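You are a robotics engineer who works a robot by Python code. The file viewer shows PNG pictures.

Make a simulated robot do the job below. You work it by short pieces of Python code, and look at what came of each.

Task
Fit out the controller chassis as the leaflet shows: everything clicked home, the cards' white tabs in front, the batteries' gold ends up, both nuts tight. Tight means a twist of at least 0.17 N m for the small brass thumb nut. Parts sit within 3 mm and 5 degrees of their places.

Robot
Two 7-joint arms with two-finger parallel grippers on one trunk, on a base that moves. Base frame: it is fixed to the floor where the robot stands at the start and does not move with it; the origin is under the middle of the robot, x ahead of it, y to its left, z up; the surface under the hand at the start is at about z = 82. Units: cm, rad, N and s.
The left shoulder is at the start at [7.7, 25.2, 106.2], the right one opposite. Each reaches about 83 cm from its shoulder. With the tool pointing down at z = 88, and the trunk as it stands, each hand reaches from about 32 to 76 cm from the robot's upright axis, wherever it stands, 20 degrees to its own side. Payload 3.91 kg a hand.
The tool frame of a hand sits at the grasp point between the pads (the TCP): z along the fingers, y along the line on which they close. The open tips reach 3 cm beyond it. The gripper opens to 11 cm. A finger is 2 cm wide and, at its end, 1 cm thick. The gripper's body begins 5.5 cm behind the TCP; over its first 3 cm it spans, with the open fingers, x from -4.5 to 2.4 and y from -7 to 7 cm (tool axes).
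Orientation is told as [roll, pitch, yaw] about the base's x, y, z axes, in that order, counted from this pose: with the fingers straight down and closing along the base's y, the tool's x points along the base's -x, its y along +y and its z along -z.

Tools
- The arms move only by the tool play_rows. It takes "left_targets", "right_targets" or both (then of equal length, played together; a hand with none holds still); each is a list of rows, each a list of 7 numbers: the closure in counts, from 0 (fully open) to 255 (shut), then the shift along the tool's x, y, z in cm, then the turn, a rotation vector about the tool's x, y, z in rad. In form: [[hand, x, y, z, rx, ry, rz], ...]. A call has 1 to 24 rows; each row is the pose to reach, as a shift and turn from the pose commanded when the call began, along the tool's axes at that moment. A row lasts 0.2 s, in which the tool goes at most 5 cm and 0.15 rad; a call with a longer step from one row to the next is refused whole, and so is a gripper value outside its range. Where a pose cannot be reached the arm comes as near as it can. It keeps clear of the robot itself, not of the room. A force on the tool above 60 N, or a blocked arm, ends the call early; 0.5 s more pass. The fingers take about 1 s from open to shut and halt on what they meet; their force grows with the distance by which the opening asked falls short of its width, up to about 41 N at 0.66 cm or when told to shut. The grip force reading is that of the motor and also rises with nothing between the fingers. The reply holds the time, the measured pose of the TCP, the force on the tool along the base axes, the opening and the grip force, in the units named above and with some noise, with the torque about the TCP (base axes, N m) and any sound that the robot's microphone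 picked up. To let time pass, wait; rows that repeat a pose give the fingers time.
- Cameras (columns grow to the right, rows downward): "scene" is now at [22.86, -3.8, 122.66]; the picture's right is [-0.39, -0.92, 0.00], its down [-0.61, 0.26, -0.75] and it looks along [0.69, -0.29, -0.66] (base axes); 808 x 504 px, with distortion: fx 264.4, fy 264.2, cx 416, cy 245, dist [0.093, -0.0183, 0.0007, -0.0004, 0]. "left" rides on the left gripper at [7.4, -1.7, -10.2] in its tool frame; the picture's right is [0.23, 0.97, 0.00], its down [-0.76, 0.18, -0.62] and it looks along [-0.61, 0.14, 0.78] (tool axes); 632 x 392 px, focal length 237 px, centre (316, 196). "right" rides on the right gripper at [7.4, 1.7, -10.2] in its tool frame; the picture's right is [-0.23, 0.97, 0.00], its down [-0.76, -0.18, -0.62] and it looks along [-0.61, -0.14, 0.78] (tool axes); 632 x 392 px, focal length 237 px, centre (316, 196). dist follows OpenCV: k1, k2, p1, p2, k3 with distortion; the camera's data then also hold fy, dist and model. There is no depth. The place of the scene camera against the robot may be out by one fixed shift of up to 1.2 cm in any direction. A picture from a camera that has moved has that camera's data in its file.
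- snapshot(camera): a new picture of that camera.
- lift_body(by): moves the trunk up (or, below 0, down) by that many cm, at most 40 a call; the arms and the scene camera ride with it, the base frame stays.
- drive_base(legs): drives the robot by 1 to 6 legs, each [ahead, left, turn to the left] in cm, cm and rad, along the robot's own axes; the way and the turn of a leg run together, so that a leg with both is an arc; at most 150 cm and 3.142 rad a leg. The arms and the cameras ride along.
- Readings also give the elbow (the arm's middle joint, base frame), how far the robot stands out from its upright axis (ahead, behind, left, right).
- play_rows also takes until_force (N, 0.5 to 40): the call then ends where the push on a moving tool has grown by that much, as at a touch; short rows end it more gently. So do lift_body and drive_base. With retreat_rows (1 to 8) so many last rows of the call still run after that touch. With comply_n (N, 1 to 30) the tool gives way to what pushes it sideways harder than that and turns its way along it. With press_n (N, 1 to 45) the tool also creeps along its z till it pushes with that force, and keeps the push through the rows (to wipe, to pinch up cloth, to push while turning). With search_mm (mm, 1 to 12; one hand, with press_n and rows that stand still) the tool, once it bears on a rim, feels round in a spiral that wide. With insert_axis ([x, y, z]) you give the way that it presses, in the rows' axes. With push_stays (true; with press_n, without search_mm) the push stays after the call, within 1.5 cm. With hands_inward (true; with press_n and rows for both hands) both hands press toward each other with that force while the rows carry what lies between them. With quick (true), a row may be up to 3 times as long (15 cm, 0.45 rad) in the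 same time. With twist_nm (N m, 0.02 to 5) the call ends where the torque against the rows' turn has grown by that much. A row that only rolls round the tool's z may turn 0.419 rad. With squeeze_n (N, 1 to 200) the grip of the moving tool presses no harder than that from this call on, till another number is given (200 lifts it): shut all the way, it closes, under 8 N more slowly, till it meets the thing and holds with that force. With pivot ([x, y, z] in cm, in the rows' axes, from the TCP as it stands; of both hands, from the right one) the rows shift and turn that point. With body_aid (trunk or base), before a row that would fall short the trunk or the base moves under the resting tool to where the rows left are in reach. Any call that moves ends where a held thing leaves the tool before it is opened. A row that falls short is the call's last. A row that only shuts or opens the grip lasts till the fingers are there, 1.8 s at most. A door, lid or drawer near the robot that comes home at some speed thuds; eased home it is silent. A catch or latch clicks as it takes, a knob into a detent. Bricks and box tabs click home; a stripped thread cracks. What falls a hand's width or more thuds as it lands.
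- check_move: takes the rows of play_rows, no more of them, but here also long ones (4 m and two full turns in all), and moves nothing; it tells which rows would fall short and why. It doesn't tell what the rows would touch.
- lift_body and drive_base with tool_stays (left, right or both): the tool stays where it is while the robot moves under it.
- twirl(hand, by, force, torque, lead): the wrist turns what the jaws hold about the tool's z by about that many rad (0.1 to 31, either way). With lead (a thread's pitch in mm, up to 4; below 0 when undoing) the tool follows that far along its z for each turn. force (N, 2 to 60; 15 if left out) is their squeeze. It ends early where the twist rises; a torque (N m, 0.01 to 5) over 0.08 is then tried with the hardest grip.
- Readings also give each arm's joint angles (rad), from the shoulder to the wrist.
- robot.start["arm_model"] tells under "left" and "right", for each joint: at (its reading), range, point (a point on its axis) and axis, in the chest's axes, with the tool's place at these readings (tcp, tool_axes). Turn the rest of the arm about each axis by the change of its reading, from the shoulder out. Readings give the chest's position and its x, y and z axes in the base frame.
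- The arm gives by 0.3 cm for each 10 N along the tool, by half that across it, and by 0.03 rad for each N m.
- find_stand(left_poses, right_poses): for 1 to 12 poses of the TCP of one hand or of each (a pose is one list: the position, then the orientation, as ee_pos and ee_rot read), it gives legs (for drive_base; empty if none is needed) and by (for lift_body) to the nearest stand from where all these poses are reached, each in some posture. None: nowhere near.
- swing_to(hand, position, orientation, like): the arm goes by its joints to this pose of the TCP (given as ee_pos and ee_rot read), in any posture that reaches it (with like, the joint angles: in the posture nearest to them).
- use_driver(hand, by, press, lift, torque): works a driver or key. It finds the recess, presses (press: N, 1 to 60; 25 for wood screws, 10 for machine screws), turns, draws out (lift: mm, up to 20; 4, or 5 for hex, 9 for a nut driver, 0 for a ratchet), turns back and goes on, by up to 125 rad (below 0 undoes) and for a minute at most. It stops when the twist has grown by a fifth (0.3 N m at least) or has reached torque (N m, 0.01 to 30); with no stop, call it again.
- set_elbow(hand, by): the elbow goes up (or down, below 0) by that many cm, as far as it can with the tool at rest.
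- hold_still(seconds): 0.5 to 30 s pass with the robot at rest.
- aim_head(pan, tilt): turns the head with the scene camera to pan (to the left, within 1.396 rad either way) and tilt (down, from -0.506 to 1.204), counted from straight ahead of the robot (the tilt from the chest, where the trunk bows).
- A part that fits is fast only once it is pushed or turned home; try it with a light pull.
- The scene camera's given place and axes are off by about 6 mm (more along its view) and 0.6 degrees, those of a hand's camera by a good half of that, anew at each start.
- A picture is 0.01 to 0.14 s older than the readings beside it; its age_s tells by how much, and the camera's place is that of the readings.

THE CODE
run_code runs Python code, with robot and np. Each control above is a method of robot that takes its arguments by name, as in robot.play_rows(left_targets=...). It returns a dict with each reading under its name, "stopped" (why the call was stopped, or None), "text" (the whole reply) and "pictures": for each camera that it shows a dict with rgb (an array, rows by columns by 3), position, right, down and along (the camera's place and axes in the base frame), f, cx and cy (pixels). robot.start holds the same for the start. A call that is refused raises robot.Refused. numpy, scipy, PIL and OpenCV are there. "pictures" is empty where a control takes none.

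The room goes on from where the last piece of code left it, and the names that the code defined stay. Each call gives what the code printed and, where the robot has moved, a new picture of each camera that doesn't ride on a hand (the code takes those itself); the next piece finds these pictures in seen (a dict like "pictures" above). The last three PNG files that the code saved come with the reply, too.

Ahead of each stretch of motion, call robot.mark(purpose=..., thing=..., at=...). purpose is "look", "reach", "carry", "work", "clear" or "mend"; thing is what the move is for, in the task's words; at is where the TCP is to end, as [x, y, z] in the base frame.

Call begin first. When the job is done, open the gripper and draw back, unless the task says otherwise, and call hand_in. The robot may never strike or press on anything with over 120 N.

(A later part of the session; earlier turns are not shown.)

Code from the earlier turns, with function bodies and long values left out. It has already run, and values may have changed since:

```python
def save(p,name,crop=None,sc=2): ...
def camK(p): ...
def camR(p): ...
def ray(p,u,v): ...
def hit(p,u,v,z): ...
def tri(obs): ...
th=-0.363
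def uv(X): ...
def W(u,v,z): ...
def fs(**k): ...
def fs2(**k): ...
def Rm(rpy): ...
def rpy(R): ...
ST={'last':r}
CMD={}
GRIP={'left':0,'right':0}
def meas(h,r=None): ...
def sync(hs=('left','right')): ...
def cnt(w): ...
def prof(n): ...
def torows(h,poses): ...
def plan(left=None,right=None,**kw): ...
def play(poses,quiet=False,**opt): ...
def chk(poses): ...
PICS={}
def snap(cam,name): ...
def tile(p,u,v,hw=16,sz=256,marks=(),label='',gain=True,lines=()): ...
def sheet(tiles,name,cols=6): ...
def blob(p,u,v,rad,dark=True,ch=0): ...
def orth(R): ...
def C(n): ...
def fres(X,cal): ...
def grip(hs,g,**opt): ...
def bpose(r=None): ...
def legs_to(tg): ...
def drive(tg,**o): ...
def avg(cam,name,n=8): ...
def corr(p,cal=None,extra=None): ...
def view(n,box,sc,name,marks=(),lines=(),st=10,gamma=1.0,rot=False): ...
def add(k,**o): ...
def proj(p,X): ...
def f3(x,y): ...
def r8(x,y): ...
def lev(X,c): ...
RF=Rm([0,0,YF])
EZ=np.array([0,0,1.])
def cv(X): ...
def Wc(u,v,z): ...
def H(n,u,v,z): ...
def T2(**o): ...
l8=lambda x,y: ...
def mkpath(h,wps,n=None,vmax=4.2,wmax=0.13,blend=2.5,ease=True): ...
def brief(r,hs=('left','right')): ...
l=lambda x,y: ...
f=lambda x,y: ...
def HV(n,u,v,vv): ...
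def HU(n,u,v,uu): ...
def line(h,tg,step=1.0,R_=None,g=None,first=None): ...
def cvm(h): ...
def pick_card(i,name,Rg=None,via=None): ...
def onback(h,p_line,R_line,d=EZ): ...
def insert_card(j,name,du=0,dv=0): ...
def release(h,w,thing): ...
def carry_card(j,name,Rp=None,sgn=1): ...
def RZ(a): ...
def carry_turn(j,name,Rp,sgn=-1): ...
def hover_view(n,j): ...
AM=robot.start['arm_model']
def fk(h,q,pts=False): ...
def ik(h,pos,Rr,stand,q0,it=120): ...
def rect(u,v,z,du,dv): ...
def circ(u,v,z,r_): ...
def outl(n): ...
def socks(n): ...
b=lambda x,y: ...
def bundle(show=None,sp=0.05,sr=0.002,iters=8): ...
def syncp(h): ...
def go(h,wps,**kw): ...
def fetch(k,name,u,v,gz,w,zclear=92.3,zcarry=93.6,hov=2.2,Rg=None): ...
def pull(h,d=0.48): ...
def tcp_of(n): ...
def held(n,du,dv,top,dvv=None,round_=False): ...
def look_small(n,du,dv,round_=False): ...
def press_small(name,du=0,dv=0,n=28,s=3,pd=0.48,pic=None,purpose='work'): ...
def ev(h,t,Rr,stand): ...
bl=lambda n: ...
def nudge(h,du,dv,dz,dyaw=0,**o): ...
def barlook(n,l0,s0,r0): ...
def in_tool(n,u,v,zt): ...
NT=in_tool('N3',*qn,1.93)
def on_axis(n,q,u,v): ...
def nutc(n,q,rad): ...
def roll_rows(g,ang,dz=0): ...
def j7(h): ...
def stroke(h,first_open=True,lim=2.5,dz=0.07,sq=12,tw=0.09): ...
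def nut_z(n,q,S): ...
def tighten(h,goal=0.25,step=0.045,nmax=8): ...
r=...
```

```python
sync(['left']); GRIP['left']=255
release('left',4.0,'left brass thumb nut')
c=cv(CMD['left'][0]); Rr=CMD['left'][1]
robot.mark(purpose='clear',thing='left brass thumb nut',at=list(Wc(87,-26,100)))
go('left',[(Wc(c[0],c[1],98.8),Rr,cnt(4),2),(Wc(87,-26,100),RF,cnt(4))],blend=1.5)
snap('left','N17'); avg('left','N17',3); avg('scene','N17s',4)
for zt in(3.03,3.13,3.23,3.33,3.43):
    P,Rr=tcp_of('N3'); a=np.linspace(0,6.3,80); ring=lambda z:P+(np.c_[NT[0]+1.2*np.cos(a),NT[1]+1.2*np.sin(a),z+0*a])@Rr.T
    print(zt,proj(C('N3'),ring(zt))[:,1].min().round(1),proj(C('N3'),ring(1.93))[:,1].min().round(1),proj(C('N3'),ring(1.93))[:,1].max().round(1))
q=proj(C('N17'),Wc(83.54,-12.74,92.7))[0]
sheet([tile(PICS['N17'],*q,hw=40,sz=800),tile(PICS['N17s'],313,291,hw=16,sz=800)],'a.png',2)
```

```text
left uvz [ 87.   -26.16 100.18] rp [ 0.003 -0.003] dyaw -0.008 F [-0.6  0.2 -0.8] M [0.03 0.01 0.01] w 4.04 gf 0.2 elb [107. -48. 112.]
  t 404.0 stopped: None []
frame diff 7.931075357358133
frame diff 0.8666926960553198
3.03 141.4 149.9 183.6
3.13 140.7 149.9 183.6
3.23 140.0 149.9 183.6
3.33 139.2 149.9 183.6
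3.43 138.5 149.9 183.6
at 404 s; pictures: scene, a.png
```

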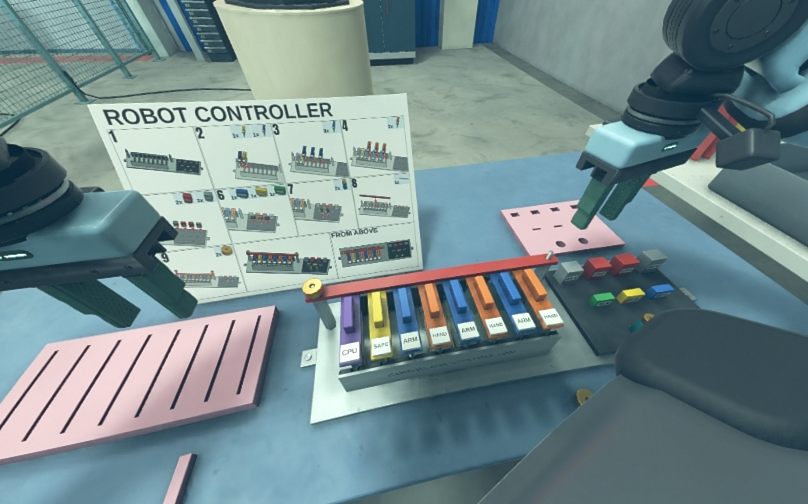

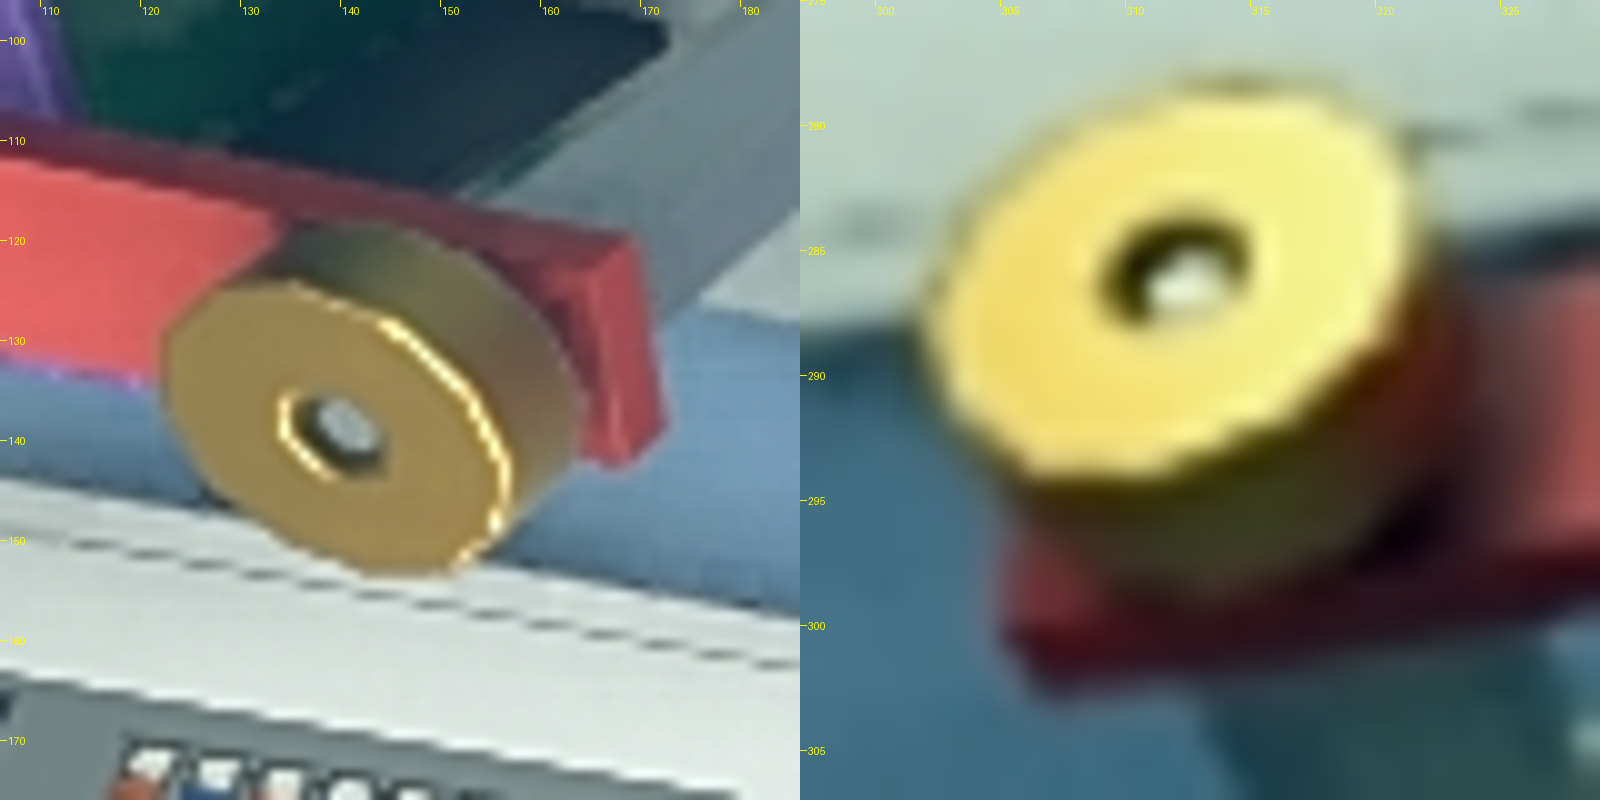

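```python
nt,e=T2(N17=(139.3,139.0),N17s=(311.9,285.9)); print('nut top',nt,e)
stp,e=T2(N17=(140.8,138.2),N17s=(312.6,286.7)); print('stud top',stp,e)
bc,e=T2(N17=(164.3,123.2),N17s=(305.0,300.3)); print('bar top corner',bc,e)
bb,e=T2(N17=(169.3,119.6),N17s=(306.7,303.2)); print('bar bottom corner',bb,e)
L_=[proj(C('N17'),circ(nt[0],nt[1],z,1.2)) for z in(nt[2],nt[2]-1.2,bc[2])]
tile(PICS['N17'],143,133,hw=34,sz=1000,lines=L_).save('a.png')
```

```text
nut top [ 83.62 -12.71  93.52] [[-0.1, 0.2], [-0.0, 0.1]]
stud top [ 83.58 -12.69  93.29] [[-0.0, 0.1], [-0.0, 0.1]]
bar top corner [ 84.54 -13.93  91.91] [[0.1, -0.2], [0.0, -0.1]]
bar bottom corner [ 84.52 -13.95  91.12] [[-0.0, 0.0], [-0.0, 0.0]]
at 404 s; pictures: a.png
```

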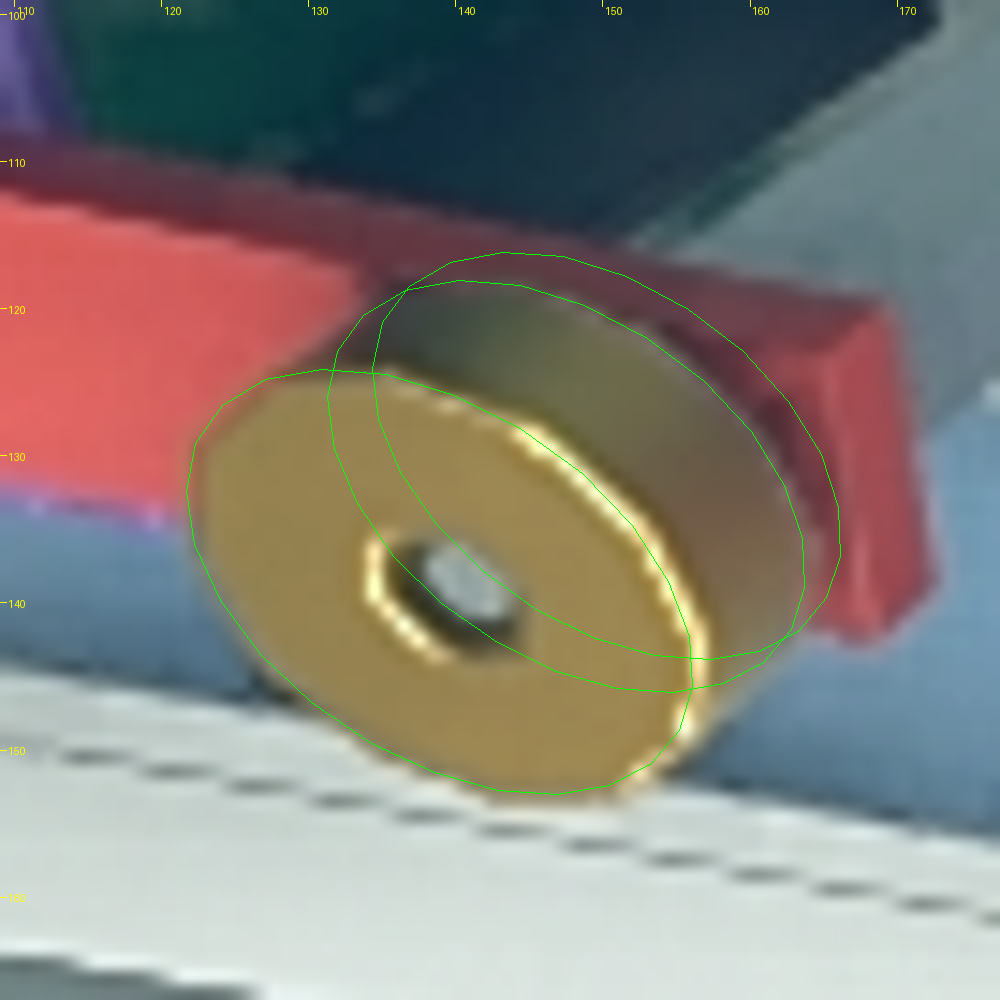

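```python
avg('scene','P0s',6); avg('left','P0l',6); avg('right','P0r',6)
save(PICS['P0s'],'a.png',sc=2); save(PICS['P0l'],'b.png',sc=2); save(PICS['P0r'],'c.png',sc=2)
print(list(PICS.keys()))
brief(ST['last'])
print(ST['last']['text'])
```

```text
frame diff 0.8662130349939756
frame diff 16.787611405321623
frame diff 7.22215943339361
['S0', 'L0', 'R0', 'S3', 'L1', 'R1', 'S4', 'L2', 'R2', 'L3', 'R3', 'D1', 'D2', 'F0', 'L4', 'R4', 'L5', 'R5', 'L6', 'R6', 'F1', 'F2', 'L7', 'R7', 'L8', 'R8', 'F3', 'L9', 'L10', 'L11', 'F4', 'L12', 'F5', 'L13', 'F6', 'L14', 'F7', 'H2', 'H2s', 'H3', 'H3s', 'H5', 'H5s', 'G7', 'H7', 'H7s', 'G4', 'H4', 'H4s', 'H6', 'H6s', 'H8', 'H8s', 'F8', 'L20', 'F9', 'K0', 'K0s', 'K0a', 'K0b', 'K1', 'K1s', 'K2', 'K2s', 'R2_open', 'R2_shut', 'K3', 'K3s', 'R3_open', 'R3_shut', 'K4', 'K4s', 'R1_open', 'R1_shut', 'K5', 'K5s', 'Fg_open', 'Fg_shut', 'K6', 'K6s', 'Fy_open', 'Fy_shut', 'K7', 'K7s', 'Fb_open', 'Fb_shut', 'K8', 'K8s', 'B0_open', 'B0_shut', 'K9', 'K9s', 'K9b', 'K9bs', 'K9c', 'K9da', 'K9db', 'B1_open', 'B1_shut', 'K10', 'K10s', 'K10a', 'K10b', 'M0', 'M0s', 'M1', 'M1s', 'M2', 'M3', 'M3s', 'N0', 'M4s', 'M4', 'N1', 'N2', 'N3', 'N3s', 'N3r', 'N4', 'N4s', 'N4r', 'N5', 'N5s', 'N5r', 'N6s', 'N6', 'N6r', 'N7', 'N7s', 'N8', 'N9', 'N9s', 'N10', 'N10s', 'N11', 'N11s', 'N12', 'N12s', 'N13', 'N13s', 'N14', 'N14s', 'N15', 'N16', 'N17', 'N17s', 'P0s', 'P0l', 'P0r']
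left uvz [ 87.   -26.16 100.18] rp [ 0.003 -0.003] dyaw -0.008 F [-0.6  0.2 -0.8] M [0.03 0.01 0.01] w 4.04 gf 0.2 elb [107. -48. 112.]
right uvz [81.9  27.23 99.97] rp [0.001 0.003] dyaw 0.206 F [ 0.5  0.1 -0.1] M [ 0.02 -0.    0.03] w 4.03 gf 0.1 elb [ 98.  51. 108.]
  t 404.0 stopped: None []
time_s: 404.0
left_ee_pos: [71.38, -56.19, 100.18]
left_ee_rot: [0.003, -0.003, 2.759]
left_contact_force: [-0.5, 0.4, -0.8]
left_moment: [0.03, 0.0, 0.01]
left_gripper_width: 4.04
left_grip_force: 0.2
left_joint angles: [2.255, 0.468, -1.388, 1.751, 1.733, -1.787, 0.93]
left_elbow: [82.17, -84.31, 111.94]
right_ee_pos: [86.18, -4.64, 99.97]
right_ee_rot: [0.001, 0.003, 2.973]
right_contact_force: [0.5, -0.1, -0.1]
right_moment: [0.02, -0.01, 0.03]
right_gripper_width: 4.03
right_grip_force: 0.1
right_joint angles: [0.325, 1.564, 0.637, 2.232, 1.833, -1.897, 0.873]
right_elbow: [110.04, 11.49, 108.26]
left joints allow a turn about the tool's z of: [3.84, -2.094]
trunk travel left (down, up): [-33.8, 17.6]
robot x, y, heading: [120.24, -46.57, 3.14]
stands out: [53.5, 30.9, 44.2, 65.2]
chest position: [114.3, -46.74, 108.36]
chest axes: [[-0.8522, 0.0008, -0.5231], [-0.0009, -1.0, -0.0001], [-0.5231, 0.0004, 0.8522]]
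head pan, tilt: [-0.55, 0.799]
at 404 s; pictures: a.png, b.png, c.png
```

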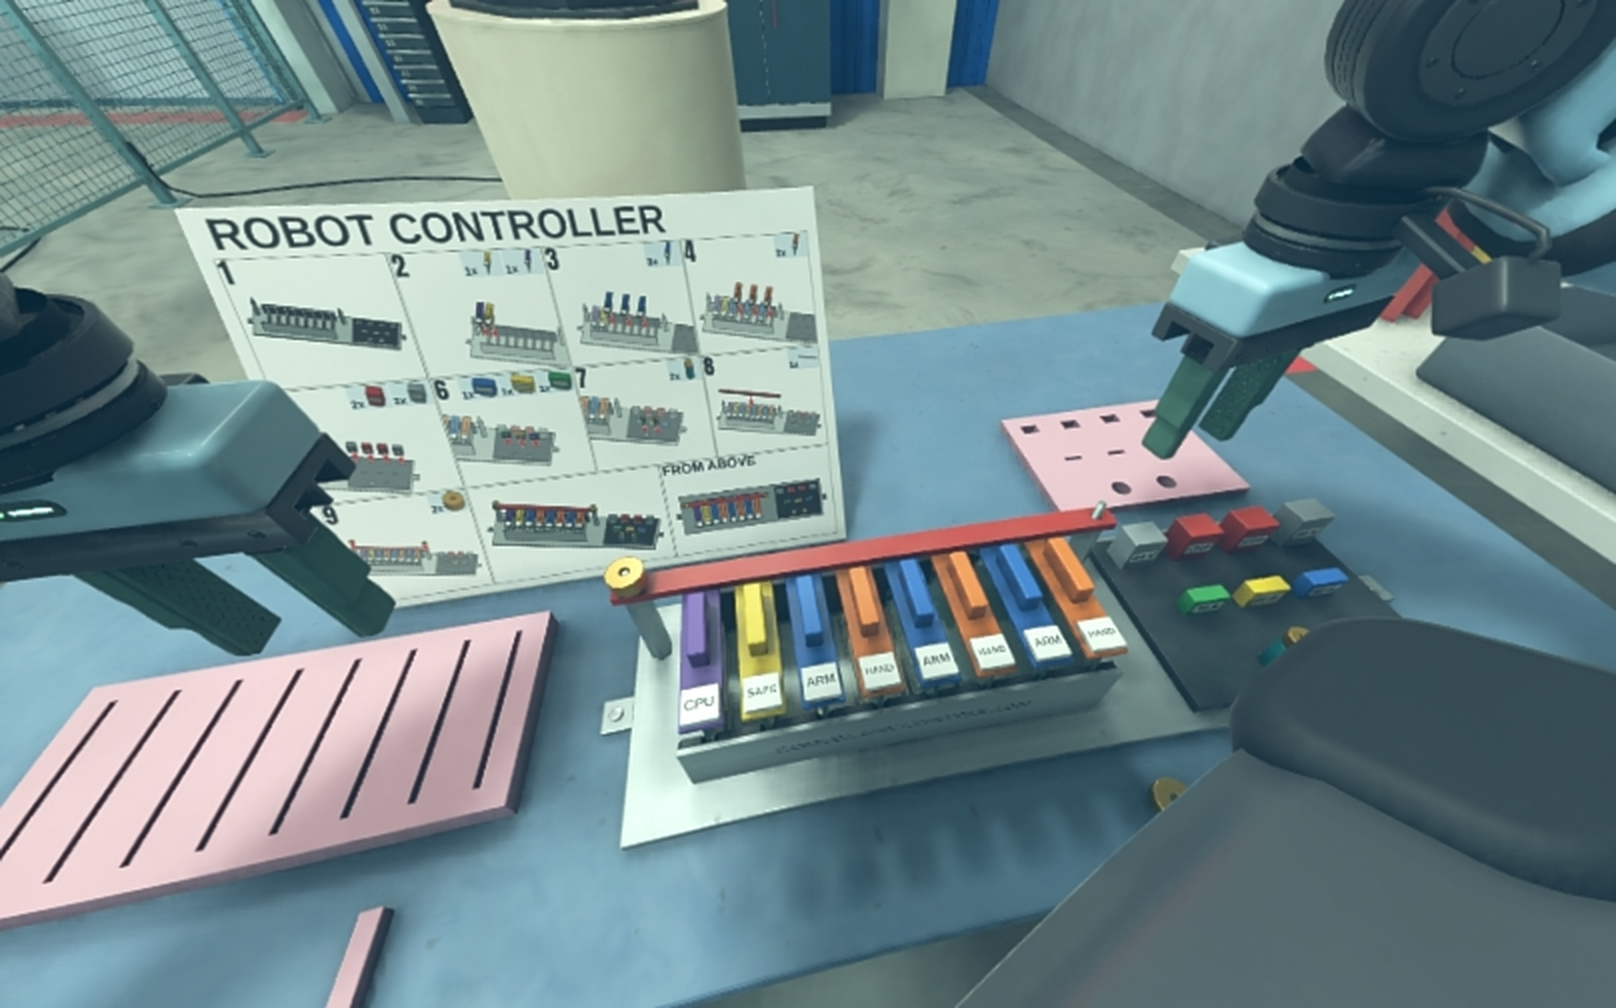

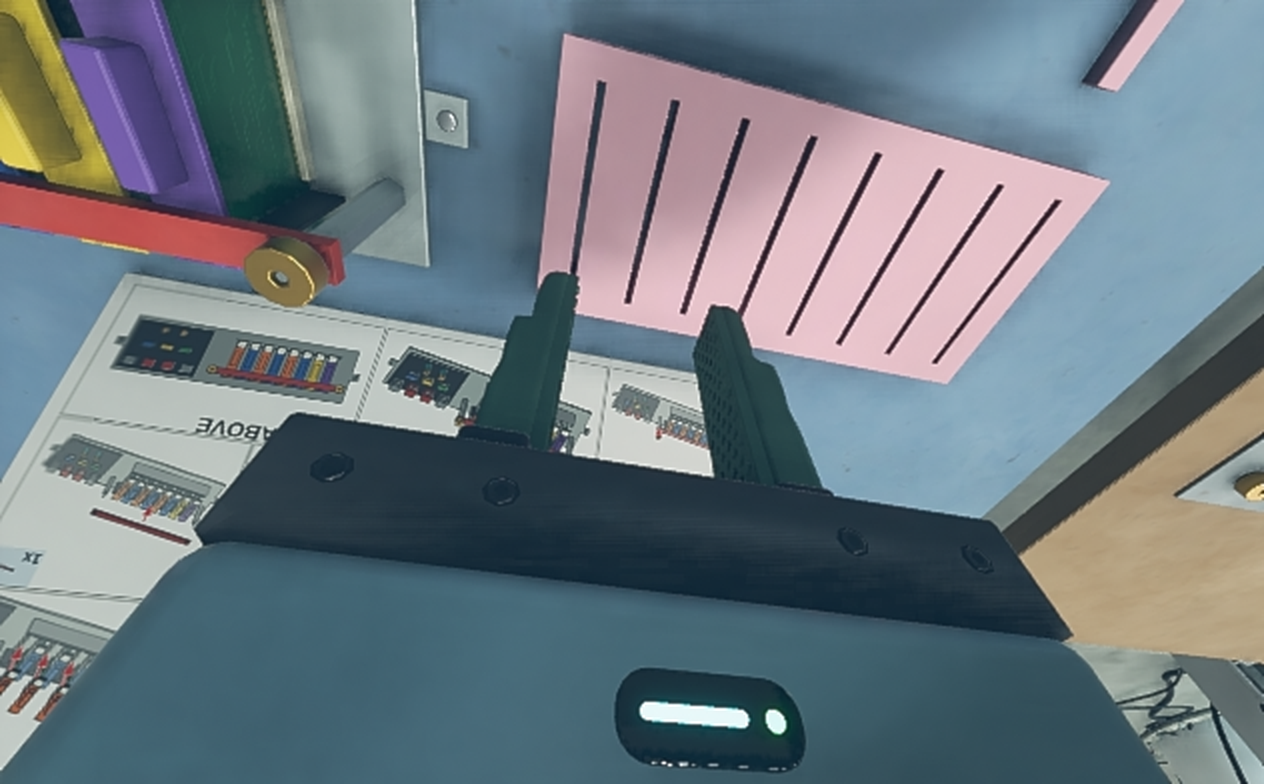

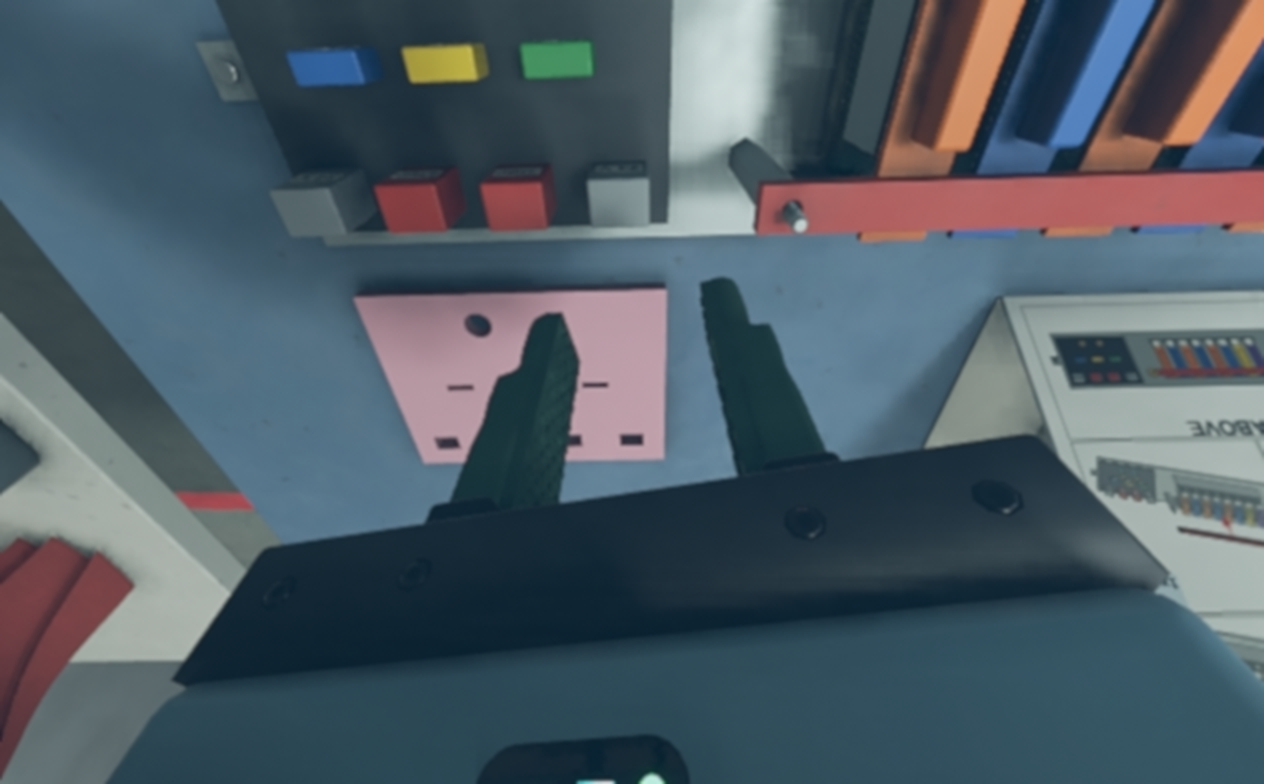

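```python
avg('left','P0l',24); avg('scene','P0s',16)
view('P0l',(110,105,190,165),14,'a.png',gamma=0.8)
view('P0s',(290,265,350,320),16,'b.png',gamma=0.8)
view('P0s',(205,235,245,265),20,'c.png',gamma=1.0)
```

```text
frame diff 14.811411510806854
frame diff 0.8672042799518047
at 404 s; pictures: a.png, b.png, c.png
```

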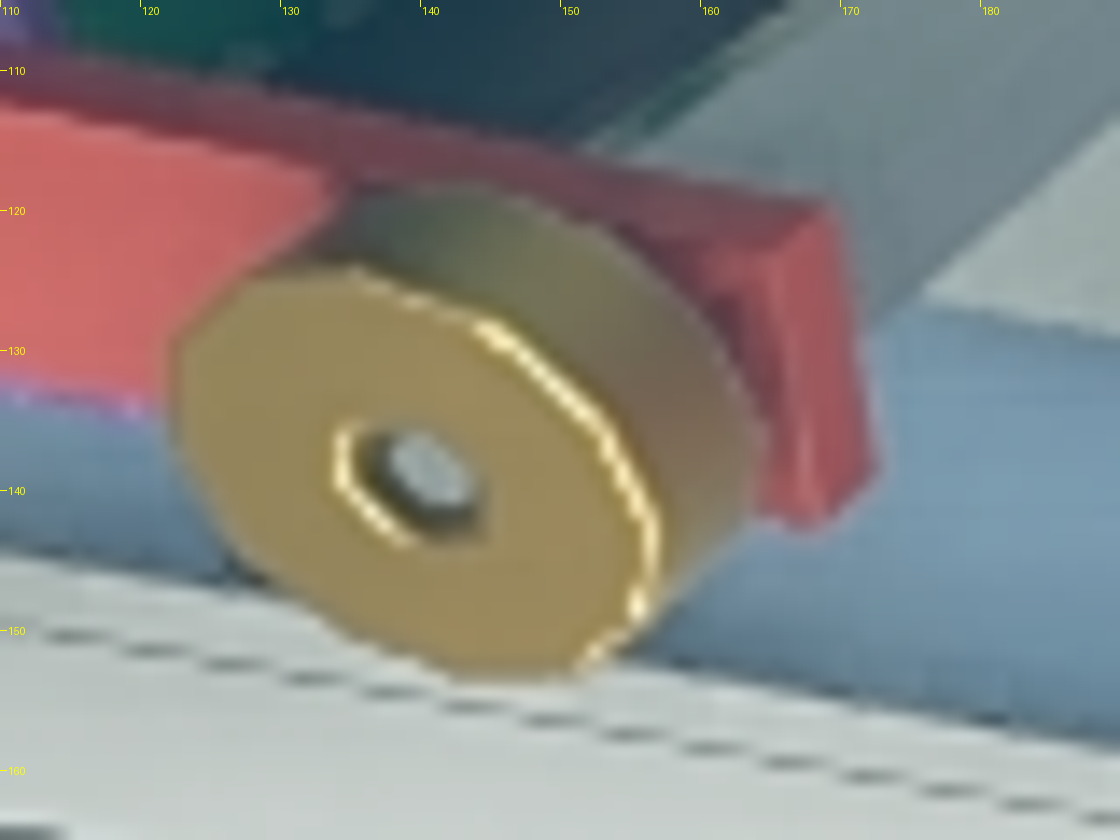

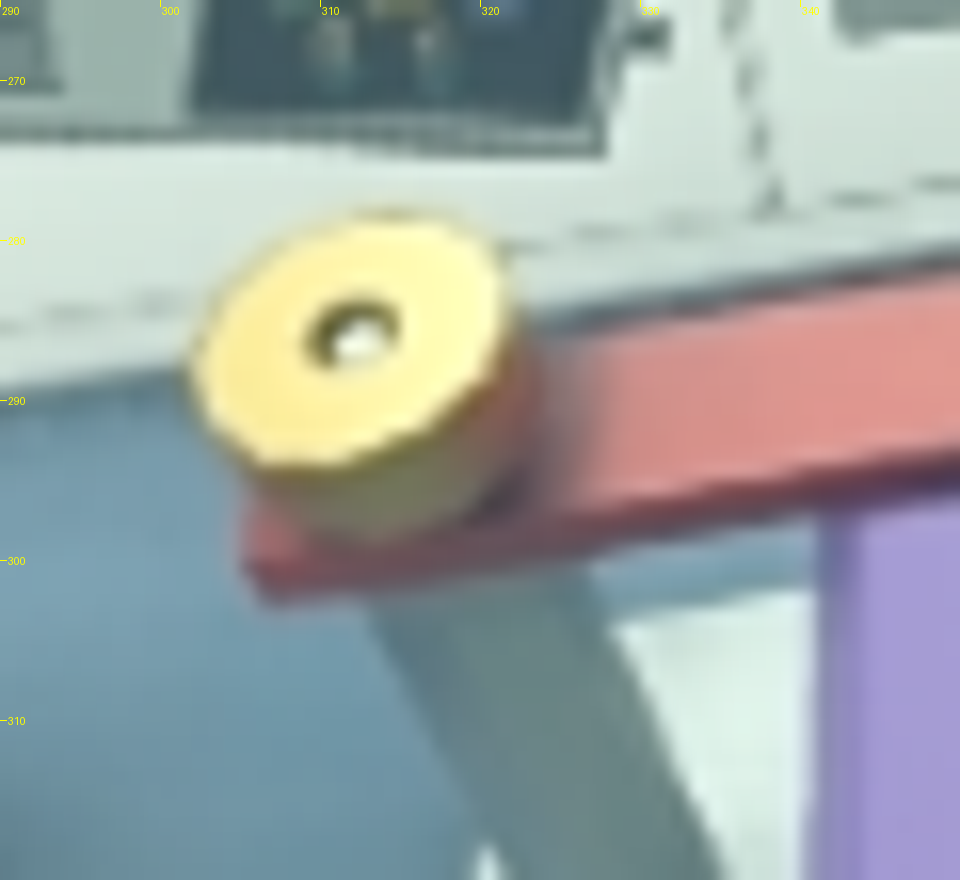

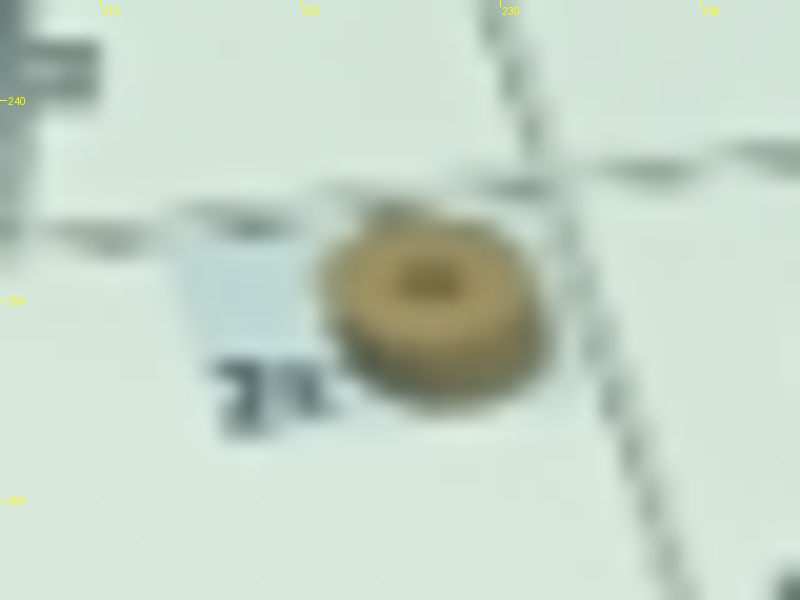

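```python
for n in ['N0','N1','N2','N3','N3s','N3r','N4','N4s','N4r','N5','N5s','N5r','N6','N6s','N6r','N7','N7s','N8','N9','N9s','N10','N10s','N11','N11s','N12','N12s','N13','N13s','N14','N14s','N15','N16','N17','N17s','L1','R1','L2','R2','L3','R3','D1','D2','L4','R4','L5','R5','L6','R6','F0','F1','F2','S0','S3','S4']:
    p=PICS[n]; s=p.get('state',{})
    try:
        print(n,p.get('cam'),'t',s.get('time_s'),'cam',cv(p['position']).round(1),'L',cv(s['left_ee_pos']).round(2),s['left_gripper_width'],'R',cv(s['right_ee_pos']).round(2),s['right_gripper_width'])
    except Exception as e: print(n,'?',e)
```

```text
N0 left t 314.7 cam [107.6 -16.   99.6] L [100.26 -17.72  89.45] 3.98 R [83.45  4.74 96.97] 1.7
N1 left t 315.7 cam [107.8 -16.1  95.5] L [100.49 -17.83  85.38] 3.98 R [83.45  4.75 97.01] 1.7
N2 left t 316.7 cam [107.7 -16.2  95.4] L [100.49 -17.83  85.39] 2.4 R [83.45  4.75 96.99] 1.7
N3 left t 318.7 cam [ 93.8 -18.3 110. ] L [ 86.37 -20.    99.86] 2.4 R [83.44  4.75 97.  ] 1.7
N3s scene t 318.7 cam [107.2  -2.8 123.2] L [ 86.37 -20.    99.86] 2.4 R [83.44  4.75 97.  ] 1.7
N3r right t 318.7 cam [ 85.2  12.2 107.2] L [ 86.37 -20.    99.86] 2.4 R [83.44  4.75 97.  ] 1.7
N4 left t 319.3 cam [ 93.8 -18.3 110. ] L [ 86.39 -19.99  99.81] 2.4 R [83.57  4.52 96.44] 1.7
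N4s scene t 319.3 cam [107.2  -2.8 123.2] L [ 86.39 -19.99  99.81] 2.4 R [83.57  4.52 96.44] 1.7
N4r right t 319.3 cam [ 85.4  11.8 106.6] L [ 86.39 -19.99  99.81] 2.4 R [83.57  4.52 96.44] 1.7
N5 left t 321.9 cam [ 93.8 -18.3 110. ] L [ 86.41 -19.98  99.82] 2.4 R [83.73  4.42 94.38] 1.7
N5s scene t 321.9 cam [107.3  -2.8 123.2] L [ 86.41 -19.98  99.82] 2.4 R [83.73  4.42 94.38] 1.7
N5r right t 321.9 cam [ 85.5  11.8 104.5] L [ 86.41 -19.98  99.82] 2.4 R [83.73  4.42 94.38] 1.7
N6 left t 325.9 cam [ 93.8 -18.3 110. ] L [ 86.41 -19.97  99.83] 2.4 R [81.86 27.24 99.83] 4.03
N6s scene t 325.9 cam [107.3  -2.8 123.3] L [ 86.41 -19.97  99.83] 2.4 R [81.86 27.24 99.83] 4.03
N6r right t 325.9 cam [ 89.4  26.9 110. ] L [ 86.41 -19.97  99.83] 2.4 R [81.86 27.24 99.83] 4.03
N7 left t 327.5 cam [ 90.9 -11.  106.9] L [ 83.53 -12.59  96.91] 2.4 R [81.87 27.2  99.83] 4.03
N7s scene t 327.5 cam [107.2  -2.8 123.2] L [ 83.53 -12.59  96.91] 2.4 R [81.87 27.2  99.83] 4.03
N8 left t 327.9 cam [ 90.9 -11.  106.8] L [ 83.68 -12.69  96.78] 2.4 R [81.87 27.19 99.83] 4.03
N9 left t 329.1 cam [ 91.1 -11.  105.9] L [ 83.67 -12.69  95.91] 2.4 R [81.87 27.2  99.82] 4.03
N9s scene t 329.1 cam [107.2  -2.8 123.2] L [ 83.67 -12.69  95.91] 2.4 R [81.87 27.2  99.82] 4.03
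N10 left t 331.6 cam [ 76.5 -15.4 105.8] L [ 83.73 -12.69  95.71] 2.36 R [81.92 27.14 99.98] 4.03
N10s scene t 331.6 cam [107.3  -2.8 123.2] L [ 83.73 -12.69  95.71] 2.36 R [81.92 27.14 99.98] 4.03
N11 left t 376.1 cam [ 76.8 -16.1 105.6] L [ 83.77 -12.69  95.63] 3.8 R [81.88 27.15 99.96] 4.03
N11s scene t 376.1 cam [107.2  -2.8 123.1] L [ 83.77 -12.69  95.63] 3.8 R [81.88 27.15 99.96] 4.03
N12 left t 383.2 cam [ 76.2 -11.2 105.4] L [ 83.73 -12.8   95.44] 2.28 R [81.86 27.24 99.94] 4.03
N12s scene t 383.2 cam [107.1  -2.8 122.9] L [ 83.73 -12.8   95.44] 2.28 R [81.86 27.24 99.94] 4.03
N13 left t 396.7 cam [ 87.   -5.9 105.6] L [ 83.65 -12.76  95.26] 2.29 R [81.9  27.23 99.95] 4.03
N13s scene t 396.7 cam [107.2  -2.8 123.2] L [ 83.65 -12.76  95.26] 2.29 R [81.9  27.23 99.95] 4.03
N14 left t 398.1 cam [ 87.8  -6.5 105.5] L [ 83.62 -12.79  95.26] 2.26 R [81.9  27.23 99.95] 4.03
N14s scene t 398.1 cam [107.2  -2.8 123.2] L [ 83.62 -12.79  95.26] 2.26 R [81.9  27.23 99.95] 4.03
N15 left t 399.2 cam [ 88.   -6.6 105.5] L [ 83.61 -12.79  95.26] 2.26 R [81.9  27.23 99.95] 4.03
N16 left t 401.2 cam [ 88.5  -6.9 105.4] L [ 83.6  -12.79  95.26] 2.27 R [81.9  27.23 99.95] 4.03
N17 left t 404.0 cam [ 94.4 -24.5 110.2] L [ 87.   -26.16 100.18] 4.04 R [81.9  27.23 99.97] 4.03
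N17s scene t 404.0 cam [107.2  -2.8 123.1] L [ 87.   -26.16 100.18] 4.04 R [81.9  27.23 99.97] 4.03
L1 left t 8.5 cam [ 37.8  17.8 102. ] L [45.28 19.53 91.99] 5.51 R [49.43 -0.81 91.89] 5.51
R1 right t 8.5 cam [39.7  0.8 99.8] L [45.28 19.53 91.99] 5.51 R [49.43 -0.81 91.89] 5.51
L2 left t 10.2 cam [38.3 18.2 95.5] L [45.66 20.03 85.57] 3.8 R [50.97 -1.02 85.55] 3.79
R2 right t 10.2 cam [41.2  0.7 93.6] L [45.66 20.03 85.57] 3.8 R [50.97 -1.02 85.55] 3.79
L3 left t 11.2 cam [38.3 18.2 95.5] L [45.65 20.03 85.56] 2.4 R [50.96 -1.02 85.54] 2.41
R3 right t 11.2 cam [41.2  0.7 93.6] L [45.65 20.03 85.56] 2.4 R [50.96 -1.02 85.54] 2.41
D1 scene t 20.0 cam [-23.  -64.5 125. ] L [ -3.67 -82.03 102.  ] 2.4 R [-45.48 -80.2  101.93] 2.41
D2 scene t 33.1 cam [  71.2 -262.5  125. ] L [  88.55 -243.01  101.95] 2.4 R [  87.24 -284.9   101.91] 2.41
L4 left t 55.1 cam [119.1 -20.8 112.1] L [111.75 -22.91 102.03] 2.4 R [112.39  18.98 101.89] 2.41
R4 right t 55.1 cam [122.2  17.7 109.8] L [111.75 -22.91 102.03] 2.4 R [112.39  18.98 101.89] 2.41
L5 left t 57.1 cam [108.  -16.   95.6] L [100.48 -17.75  85.6 ] 2.4 R [100.82  20.3   85.55] 2.41
R5 right t 57.1 cam [110.5  18.6  93.7] L [100.48 -17.75  85.6 ] 2.4 R [100.82  20.3   85.55] 2.41
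L6 left t 57.7 cam [108.  -16.   95.6] L [100.49 -17.76  85.6 ] 3.99 R [100.82  20.3   85.55] 3.98
R6 right t 57.7 cam [110.5  18.6  93.7] L [100.49 -17.76  85.6 ] 3.99 R [100.82  20.3   85.55] 3.98
F0 scene t 55.1 cam [129.   -1.4 123.8] L [111.75 -22.91 102.03] 2.4 R [112.39  18.98 101.89] 2.41
F1 scene t 57.7 cam [129.1  -1.4 123.9] L [100.49 -17.76  85.6 ] 3.99 R [100.82  20.3   85.55] 3.98
F2 scene t 60.4 cam [129.   -1.4 123.8] L [112.63 -47.11 104.08] 3.27 R [112.84  30.88 104.03] 3.98
S0 scene t 0.0 cam [ 22.7   4.8 122.7] L [ 36.71  22.88 114.61] 11.0 R [ 40.54 -14.79 111.15] 11.01
S3 scene t 6.4 cam [ 23.    5.8 123.4] L [ 36.71  22.88 114.61] 11.0 R [ 40.54 -14.8  111.15] 11.01
S4 scene t 8.5 cam [ 23.    5.9 123.3] L [45.28 19.53 91.99] 5.51 R [49.43 -0.81 91.89] 5.51
at 404 s; pictures: none, as the robot has not moved
```

```python
ts=[]
for n,h in [('D1','left'),('D1','right'),('D2','left'),('D2','right'),('F0','left'),('F0','right'),('N3s','left'),('N7s','left'),('N3r','left'),('N5r','left'),('N6r','left'),('N9s','left')]:
    s=PICS[n]['state']; X=np.array(s[h+'_ee_pos'])-EZ*2.55
    q=proj(C(n),X); q=np.array(q).ravel()
    d=X-np.array(PICS[n]['position']); el=np.degrees(np.arcsin(-d[2]/np.linalg.norm(d)))
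    print(n,h,q.round(1),'dist %.1f elev %.0f'%(np.linalg.norm(d),el))
    ts.append(tile(PICS[n],q[0],q[1],hw=22,sz=396,label=n+h))
sheet(ts,'a.png',cols=4)
```

```text
D1 left [262.3 358.8] dist 36.6 elev 44
D1 right [723.7 450.3] dist 37.5 elev 43
D2 left [272.2 356.8] dist 36.6 elev 44
D2 right [734.5 449.4] dist 37.6 elev 43
F0 left [206.9 340. ] dist 36.8 elev 41
F0 right [636.9 356.9] dist 35.9 elev 43
N3s left [228.5 298.1] dist 37.4 elev 44
N7s left [311.2 281.7] dist 38.6 elev 48
N3r left [391.7 357.8] dist 33.7 elev 17
N5r left [395.7 388.7] dist 32.6 elev 13
N6r left [1361.6   54.9] dist 48.7 elev 15
N9s left [312.3 287.2] dist 39.2 elev 49
at 404 s; pictures: a.png
```

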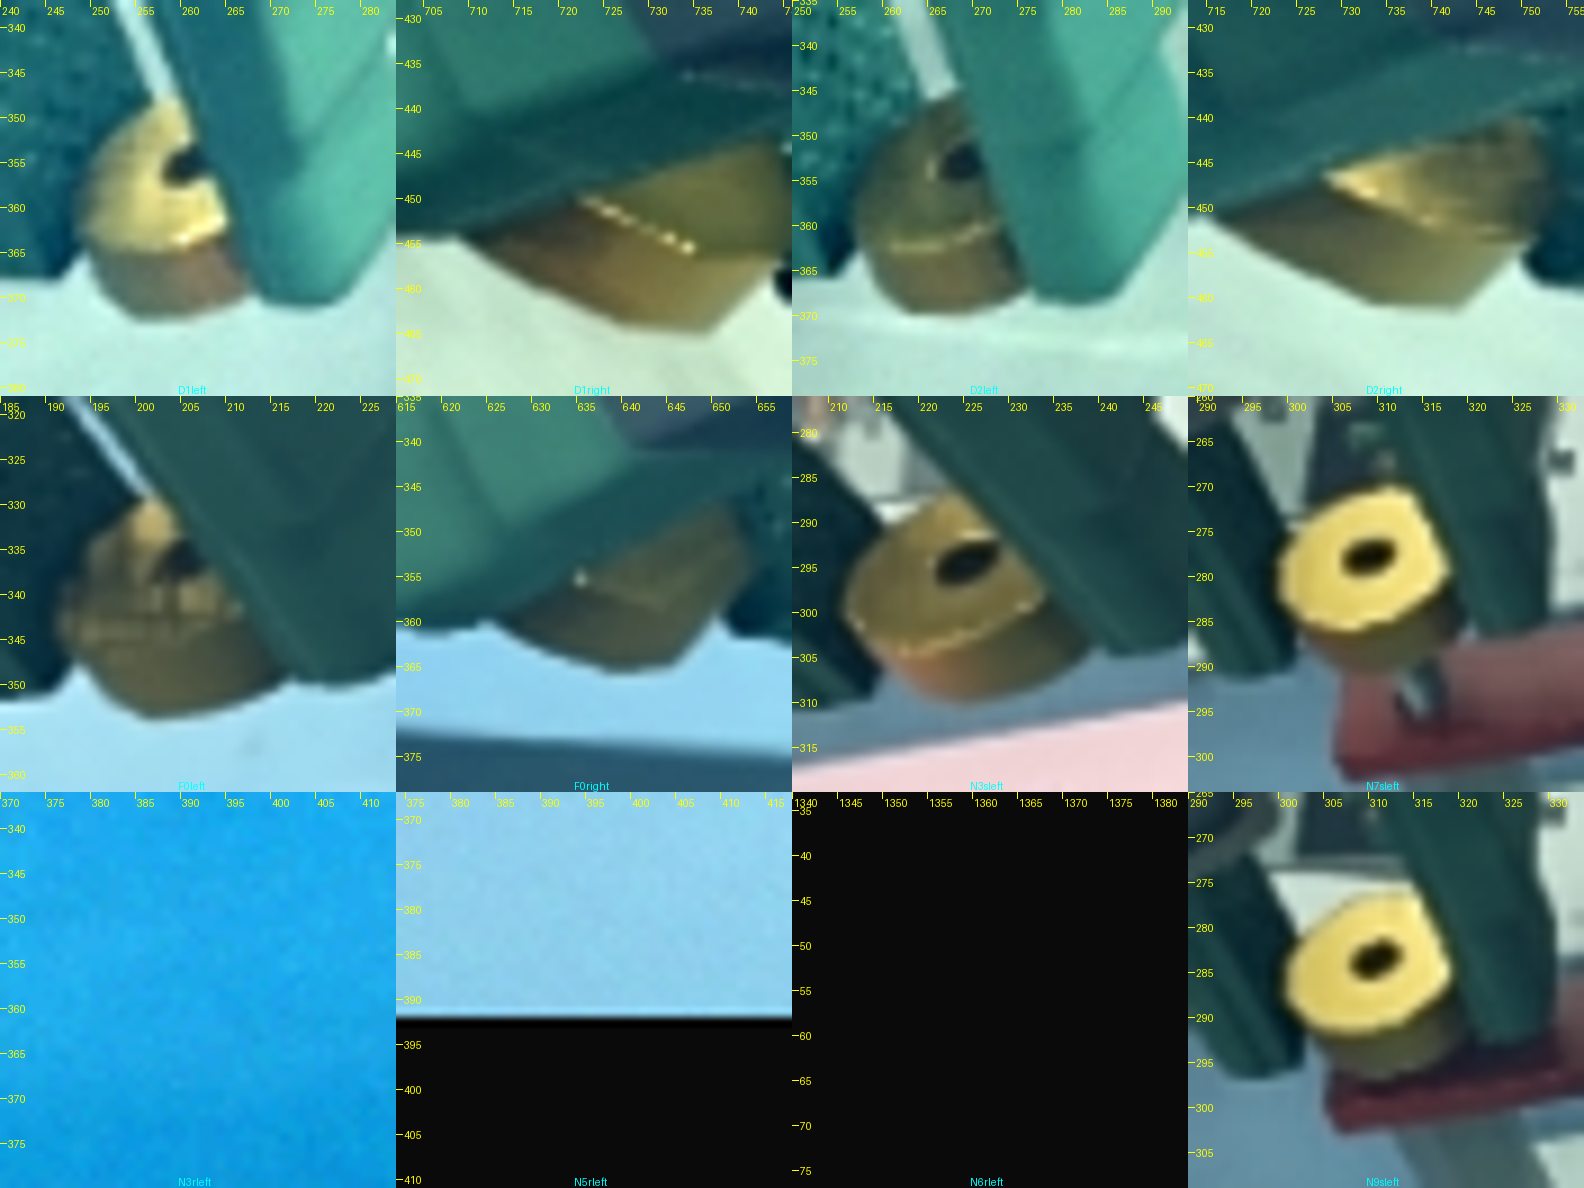

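```python
st=ST['last']
P,hd=bpose(); print(uv(P),(hd-th+np.pi)%(2*np.pi)-np.pi, cv(st['chest position']))
rg=np.array(AM['right']['range'])
for stand in [(135,-3,-0.1),(135,0,-0.2),(137,-2,0.0),(138,-4,-0.1),(139,-3,0.0),(140,-8,0.15),(141,-3,0.1),(141,0,0),(143,0,0.1),(143,-3,0.2),(145,0,0.2),(145,5,0.37),(147,6,0.37)]:
    out=[]
    for t in [(100.06,20.37,85.4),(100.06,20.37,97),(83.6,21.5,96)]:
        q,e,mg,j,el=ik('right',Wc(*t),RF,stand,st['right_joint angles'],80)
        out.append('%s e%.1f j%d %.2f'%(q.round(1),e,j,mg))
    print(stand,*out,sep='\n    ')
```

```text
[128.941  -0.84    0.   ] -2.780185307179586 [123.476  -1.652 108.36 ]
(135, -3, -0.1)
    [-0.5  2.4  0.9  2.3  1.6 -1.1  1.4] e0.0 j2 0.17
    [-0.3  2.3  1.   2.3  2.  -1.3  1.2] e0.0 j4 0.21
    [-0.5  2.5  1.1  1.7  2.  -1.4  0.8] e0.6 j2 0.03
(135, 0, -0.2)
    [-0.7  2.5  1.1  2.2  1.6 -1.2  1.4] e0.7 j2 0.03
    [-0.4  2.5  1.2  2.2  2.  -1.3  1.2] e0.3 j2 0.03
    [-0.7  2.5  1.4  1.6  1.8 -1.5  0.9] e7.6 j2 0.03
(137, -2, 0.0)
    [-0.5  2.3  0.9  2.4  1.6 -1.1  1.4] e0.0 j4 0.15
    [-0.2  2.3  1.   2.3  2.  -1.3  1.2] e0.0 j4 0.19
    [-0.4  2.5  1.   1.7  2.  -1.3  0.8] e0.0 j2 0.09
(138, -4, -0.1)
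    [-0.5  2.4  0.9  2.2  1.7 -1.1  1.2] e0.0 j2 0.16
    [-0.3  2.4  1.   2.2  2.  -1.3  1.1] e0.0 j2 0.21
    [-0.6  2.5  1.2  1.5  1.9 -1.4  0.8] e1.6 j2 0.03
(139, -3, 0.0)
    [-0.5  2.3  0.9  2.3  1.6 -1.1  1.3] e0.0 j4 0.22
    [-0.2  2.3  1.   2.3  2.  -1.3  1.2] e0.0 j4 0.25
    [-0.5  2.5  1.   1.6  2.  -1.3  0.8] e0.0 j2 0.07
(140, -8, 0.15)
    [-0.1  2.   0.4  2.4  1.6 -1.2  1.2] e0.0 j4 0.13
    [ 0.3  2.   0.4  2.3  1.9 -1.4  1. ] e0.0 j4 0.16
    [-0.3  2.2  0.8  1.7  1.9 -1.4  0.7] e0.0 j2 0.39
(141, -3, 0.1)
    [-0.4  2.2  0.8  2.3  1.6 -1.1  1.3] e0.0 j4 0.20
    [-0.1  2.1  0.8  2.3  2.  -1.3  1.2] e0.0 j4 0.23
    [-0.4  2.4  0.9  1.6  2.  -1.4  0.8] e0.0 j2 0.19
(141, 0, 0)
    [-0.5  2.4  0.9  2.2  1.7 -1.1  1.3] e0.0 j2 0.15
    [-0.3  2.4  1.   2.2  2.  -1.3  1.2] e0.0 j2 0.19
    [-0.6  2.5  1.1  1.5  2.  -1.4  0.8] e1.1 j2 0.03
(143, 0, 0.1)
    [-0.5  2.3  0.8  2.2  1.7 -1.1  1.3] e0.0 j4 0.28
    [-0.2  2.2  0.9  2.2  2.  -1.3  1.2] e0.0 j4 0.31
    [-0.5  2.5  1.   1.5  2.  -1.4  0.8] e0.0 j2 0.09
(143, -3, 0.2)
    [-0.3  2.1  0.6  2.3  1.6 -1.1  1.3] e0.0 j4 0.18
    [ 0.1  2.1  0.6  2.3  2.  -1.4  1.1] e0.0 j4 0.22
    [-0.4  2.2  0.9  1.7  1.9 -1.4  0.8] e0.0 j2 0.32
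(145, 0, 0.2)
    [-0.4  2.1  0.7  2.3  1.6 -1.1  1.3] e0.0 j4 0.26
    [-0.1  2.1  0.8  2.2  2.  -1.3  1.2] e0.0 j4 0.29
    [-0.4  2.3  0.9  1.6  2.  -1.4  0.8] e0.0 j2 0.22
(145, 5, 0.37)
    [-0.3  2.1  0.6  2.4  1.6 -1.1  1.5] e0.0 j4 0.14
    [ 0.1  2.1  0.6  2.3  2.  -1.3  1.4] e0.0 j4 0.17
    [-0.3  2.2  0.8  1.7  1.9 -1.4  0.9] e0.0 j2 0.39
(147, 6, 0.37)
    [-0.3  2.1  0.7  2.3  1.6 -1.1  1.5] e0.0 j4 0.21
    [-0.   2.1  0.7  2.3  2.  -1.3  1.3] e0.0 j4 0.25
    [-0.4  2.2  0.9  1.6  1.9 -1.4  0.9] e0.0 j2 0.34
at 404 s; pictures: none, as the robot has not moved
```

```python
NUT=(100.06,20.37)
robot.mark(purpose='reach',thing='right brass thumb nut',at=list(Wc(NUT[0],NUT[1],85.4)))
r=robot.drive_base(legs=[[-18,0,0]]); ST['last']=r; sync(); brief(r)
if not r['stopped']:
    pl=plan(right=[(Wc(NUT[0],NUT[1]+1.5,94),RF,cnt(4.0)),(Wc(NUT[0],NUT[1],89.5),RF,cnt(4.0))])
    rr=chk(pl)
    if 'every row' in rr['text']:
        play(pl)
avg('right','Q0',8); avg('scene','Q0s',6)
save(PICS['Q0'],'a.png',sc=2); save(PICS['Q0s'],'b.png',sc=2)
```

```text
left uvz [104.27 -19.26 100.32] rp [ 0.005 -0.004] dyaw -0.005 F [ 1.1 -0.   0.4] M [-0.    0.03  0.01] w 4.04 gf 0.1 elb [124. -41. 112.]
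right uvz [ 99.36  34.04 100.04] rp [ 0.003 -0.002] dyaw 0.203 F [ 0.1  0.4 -0.1] M [-0.01  0.04  0.  ] w 4.03 gf 0.1 elb [115.  58. 108.]
  t 405.3 stopped: None []
6 rows; every row is in reach
right uvz [99.72 20.07 89.28] rp [-0.003  0.005] dyaw 0.000 F [-0.1  0.7  0.5] M [-0.01 -0.02  0.  ] w 4.03 gf 0.1 elb [106.  48. 121.]
  t 407.0 stopped: None []
frame diff 3.997392469646086
frame diff 0.8665314448111477
at 407 s; pictures: scene, a.png, b.png
```

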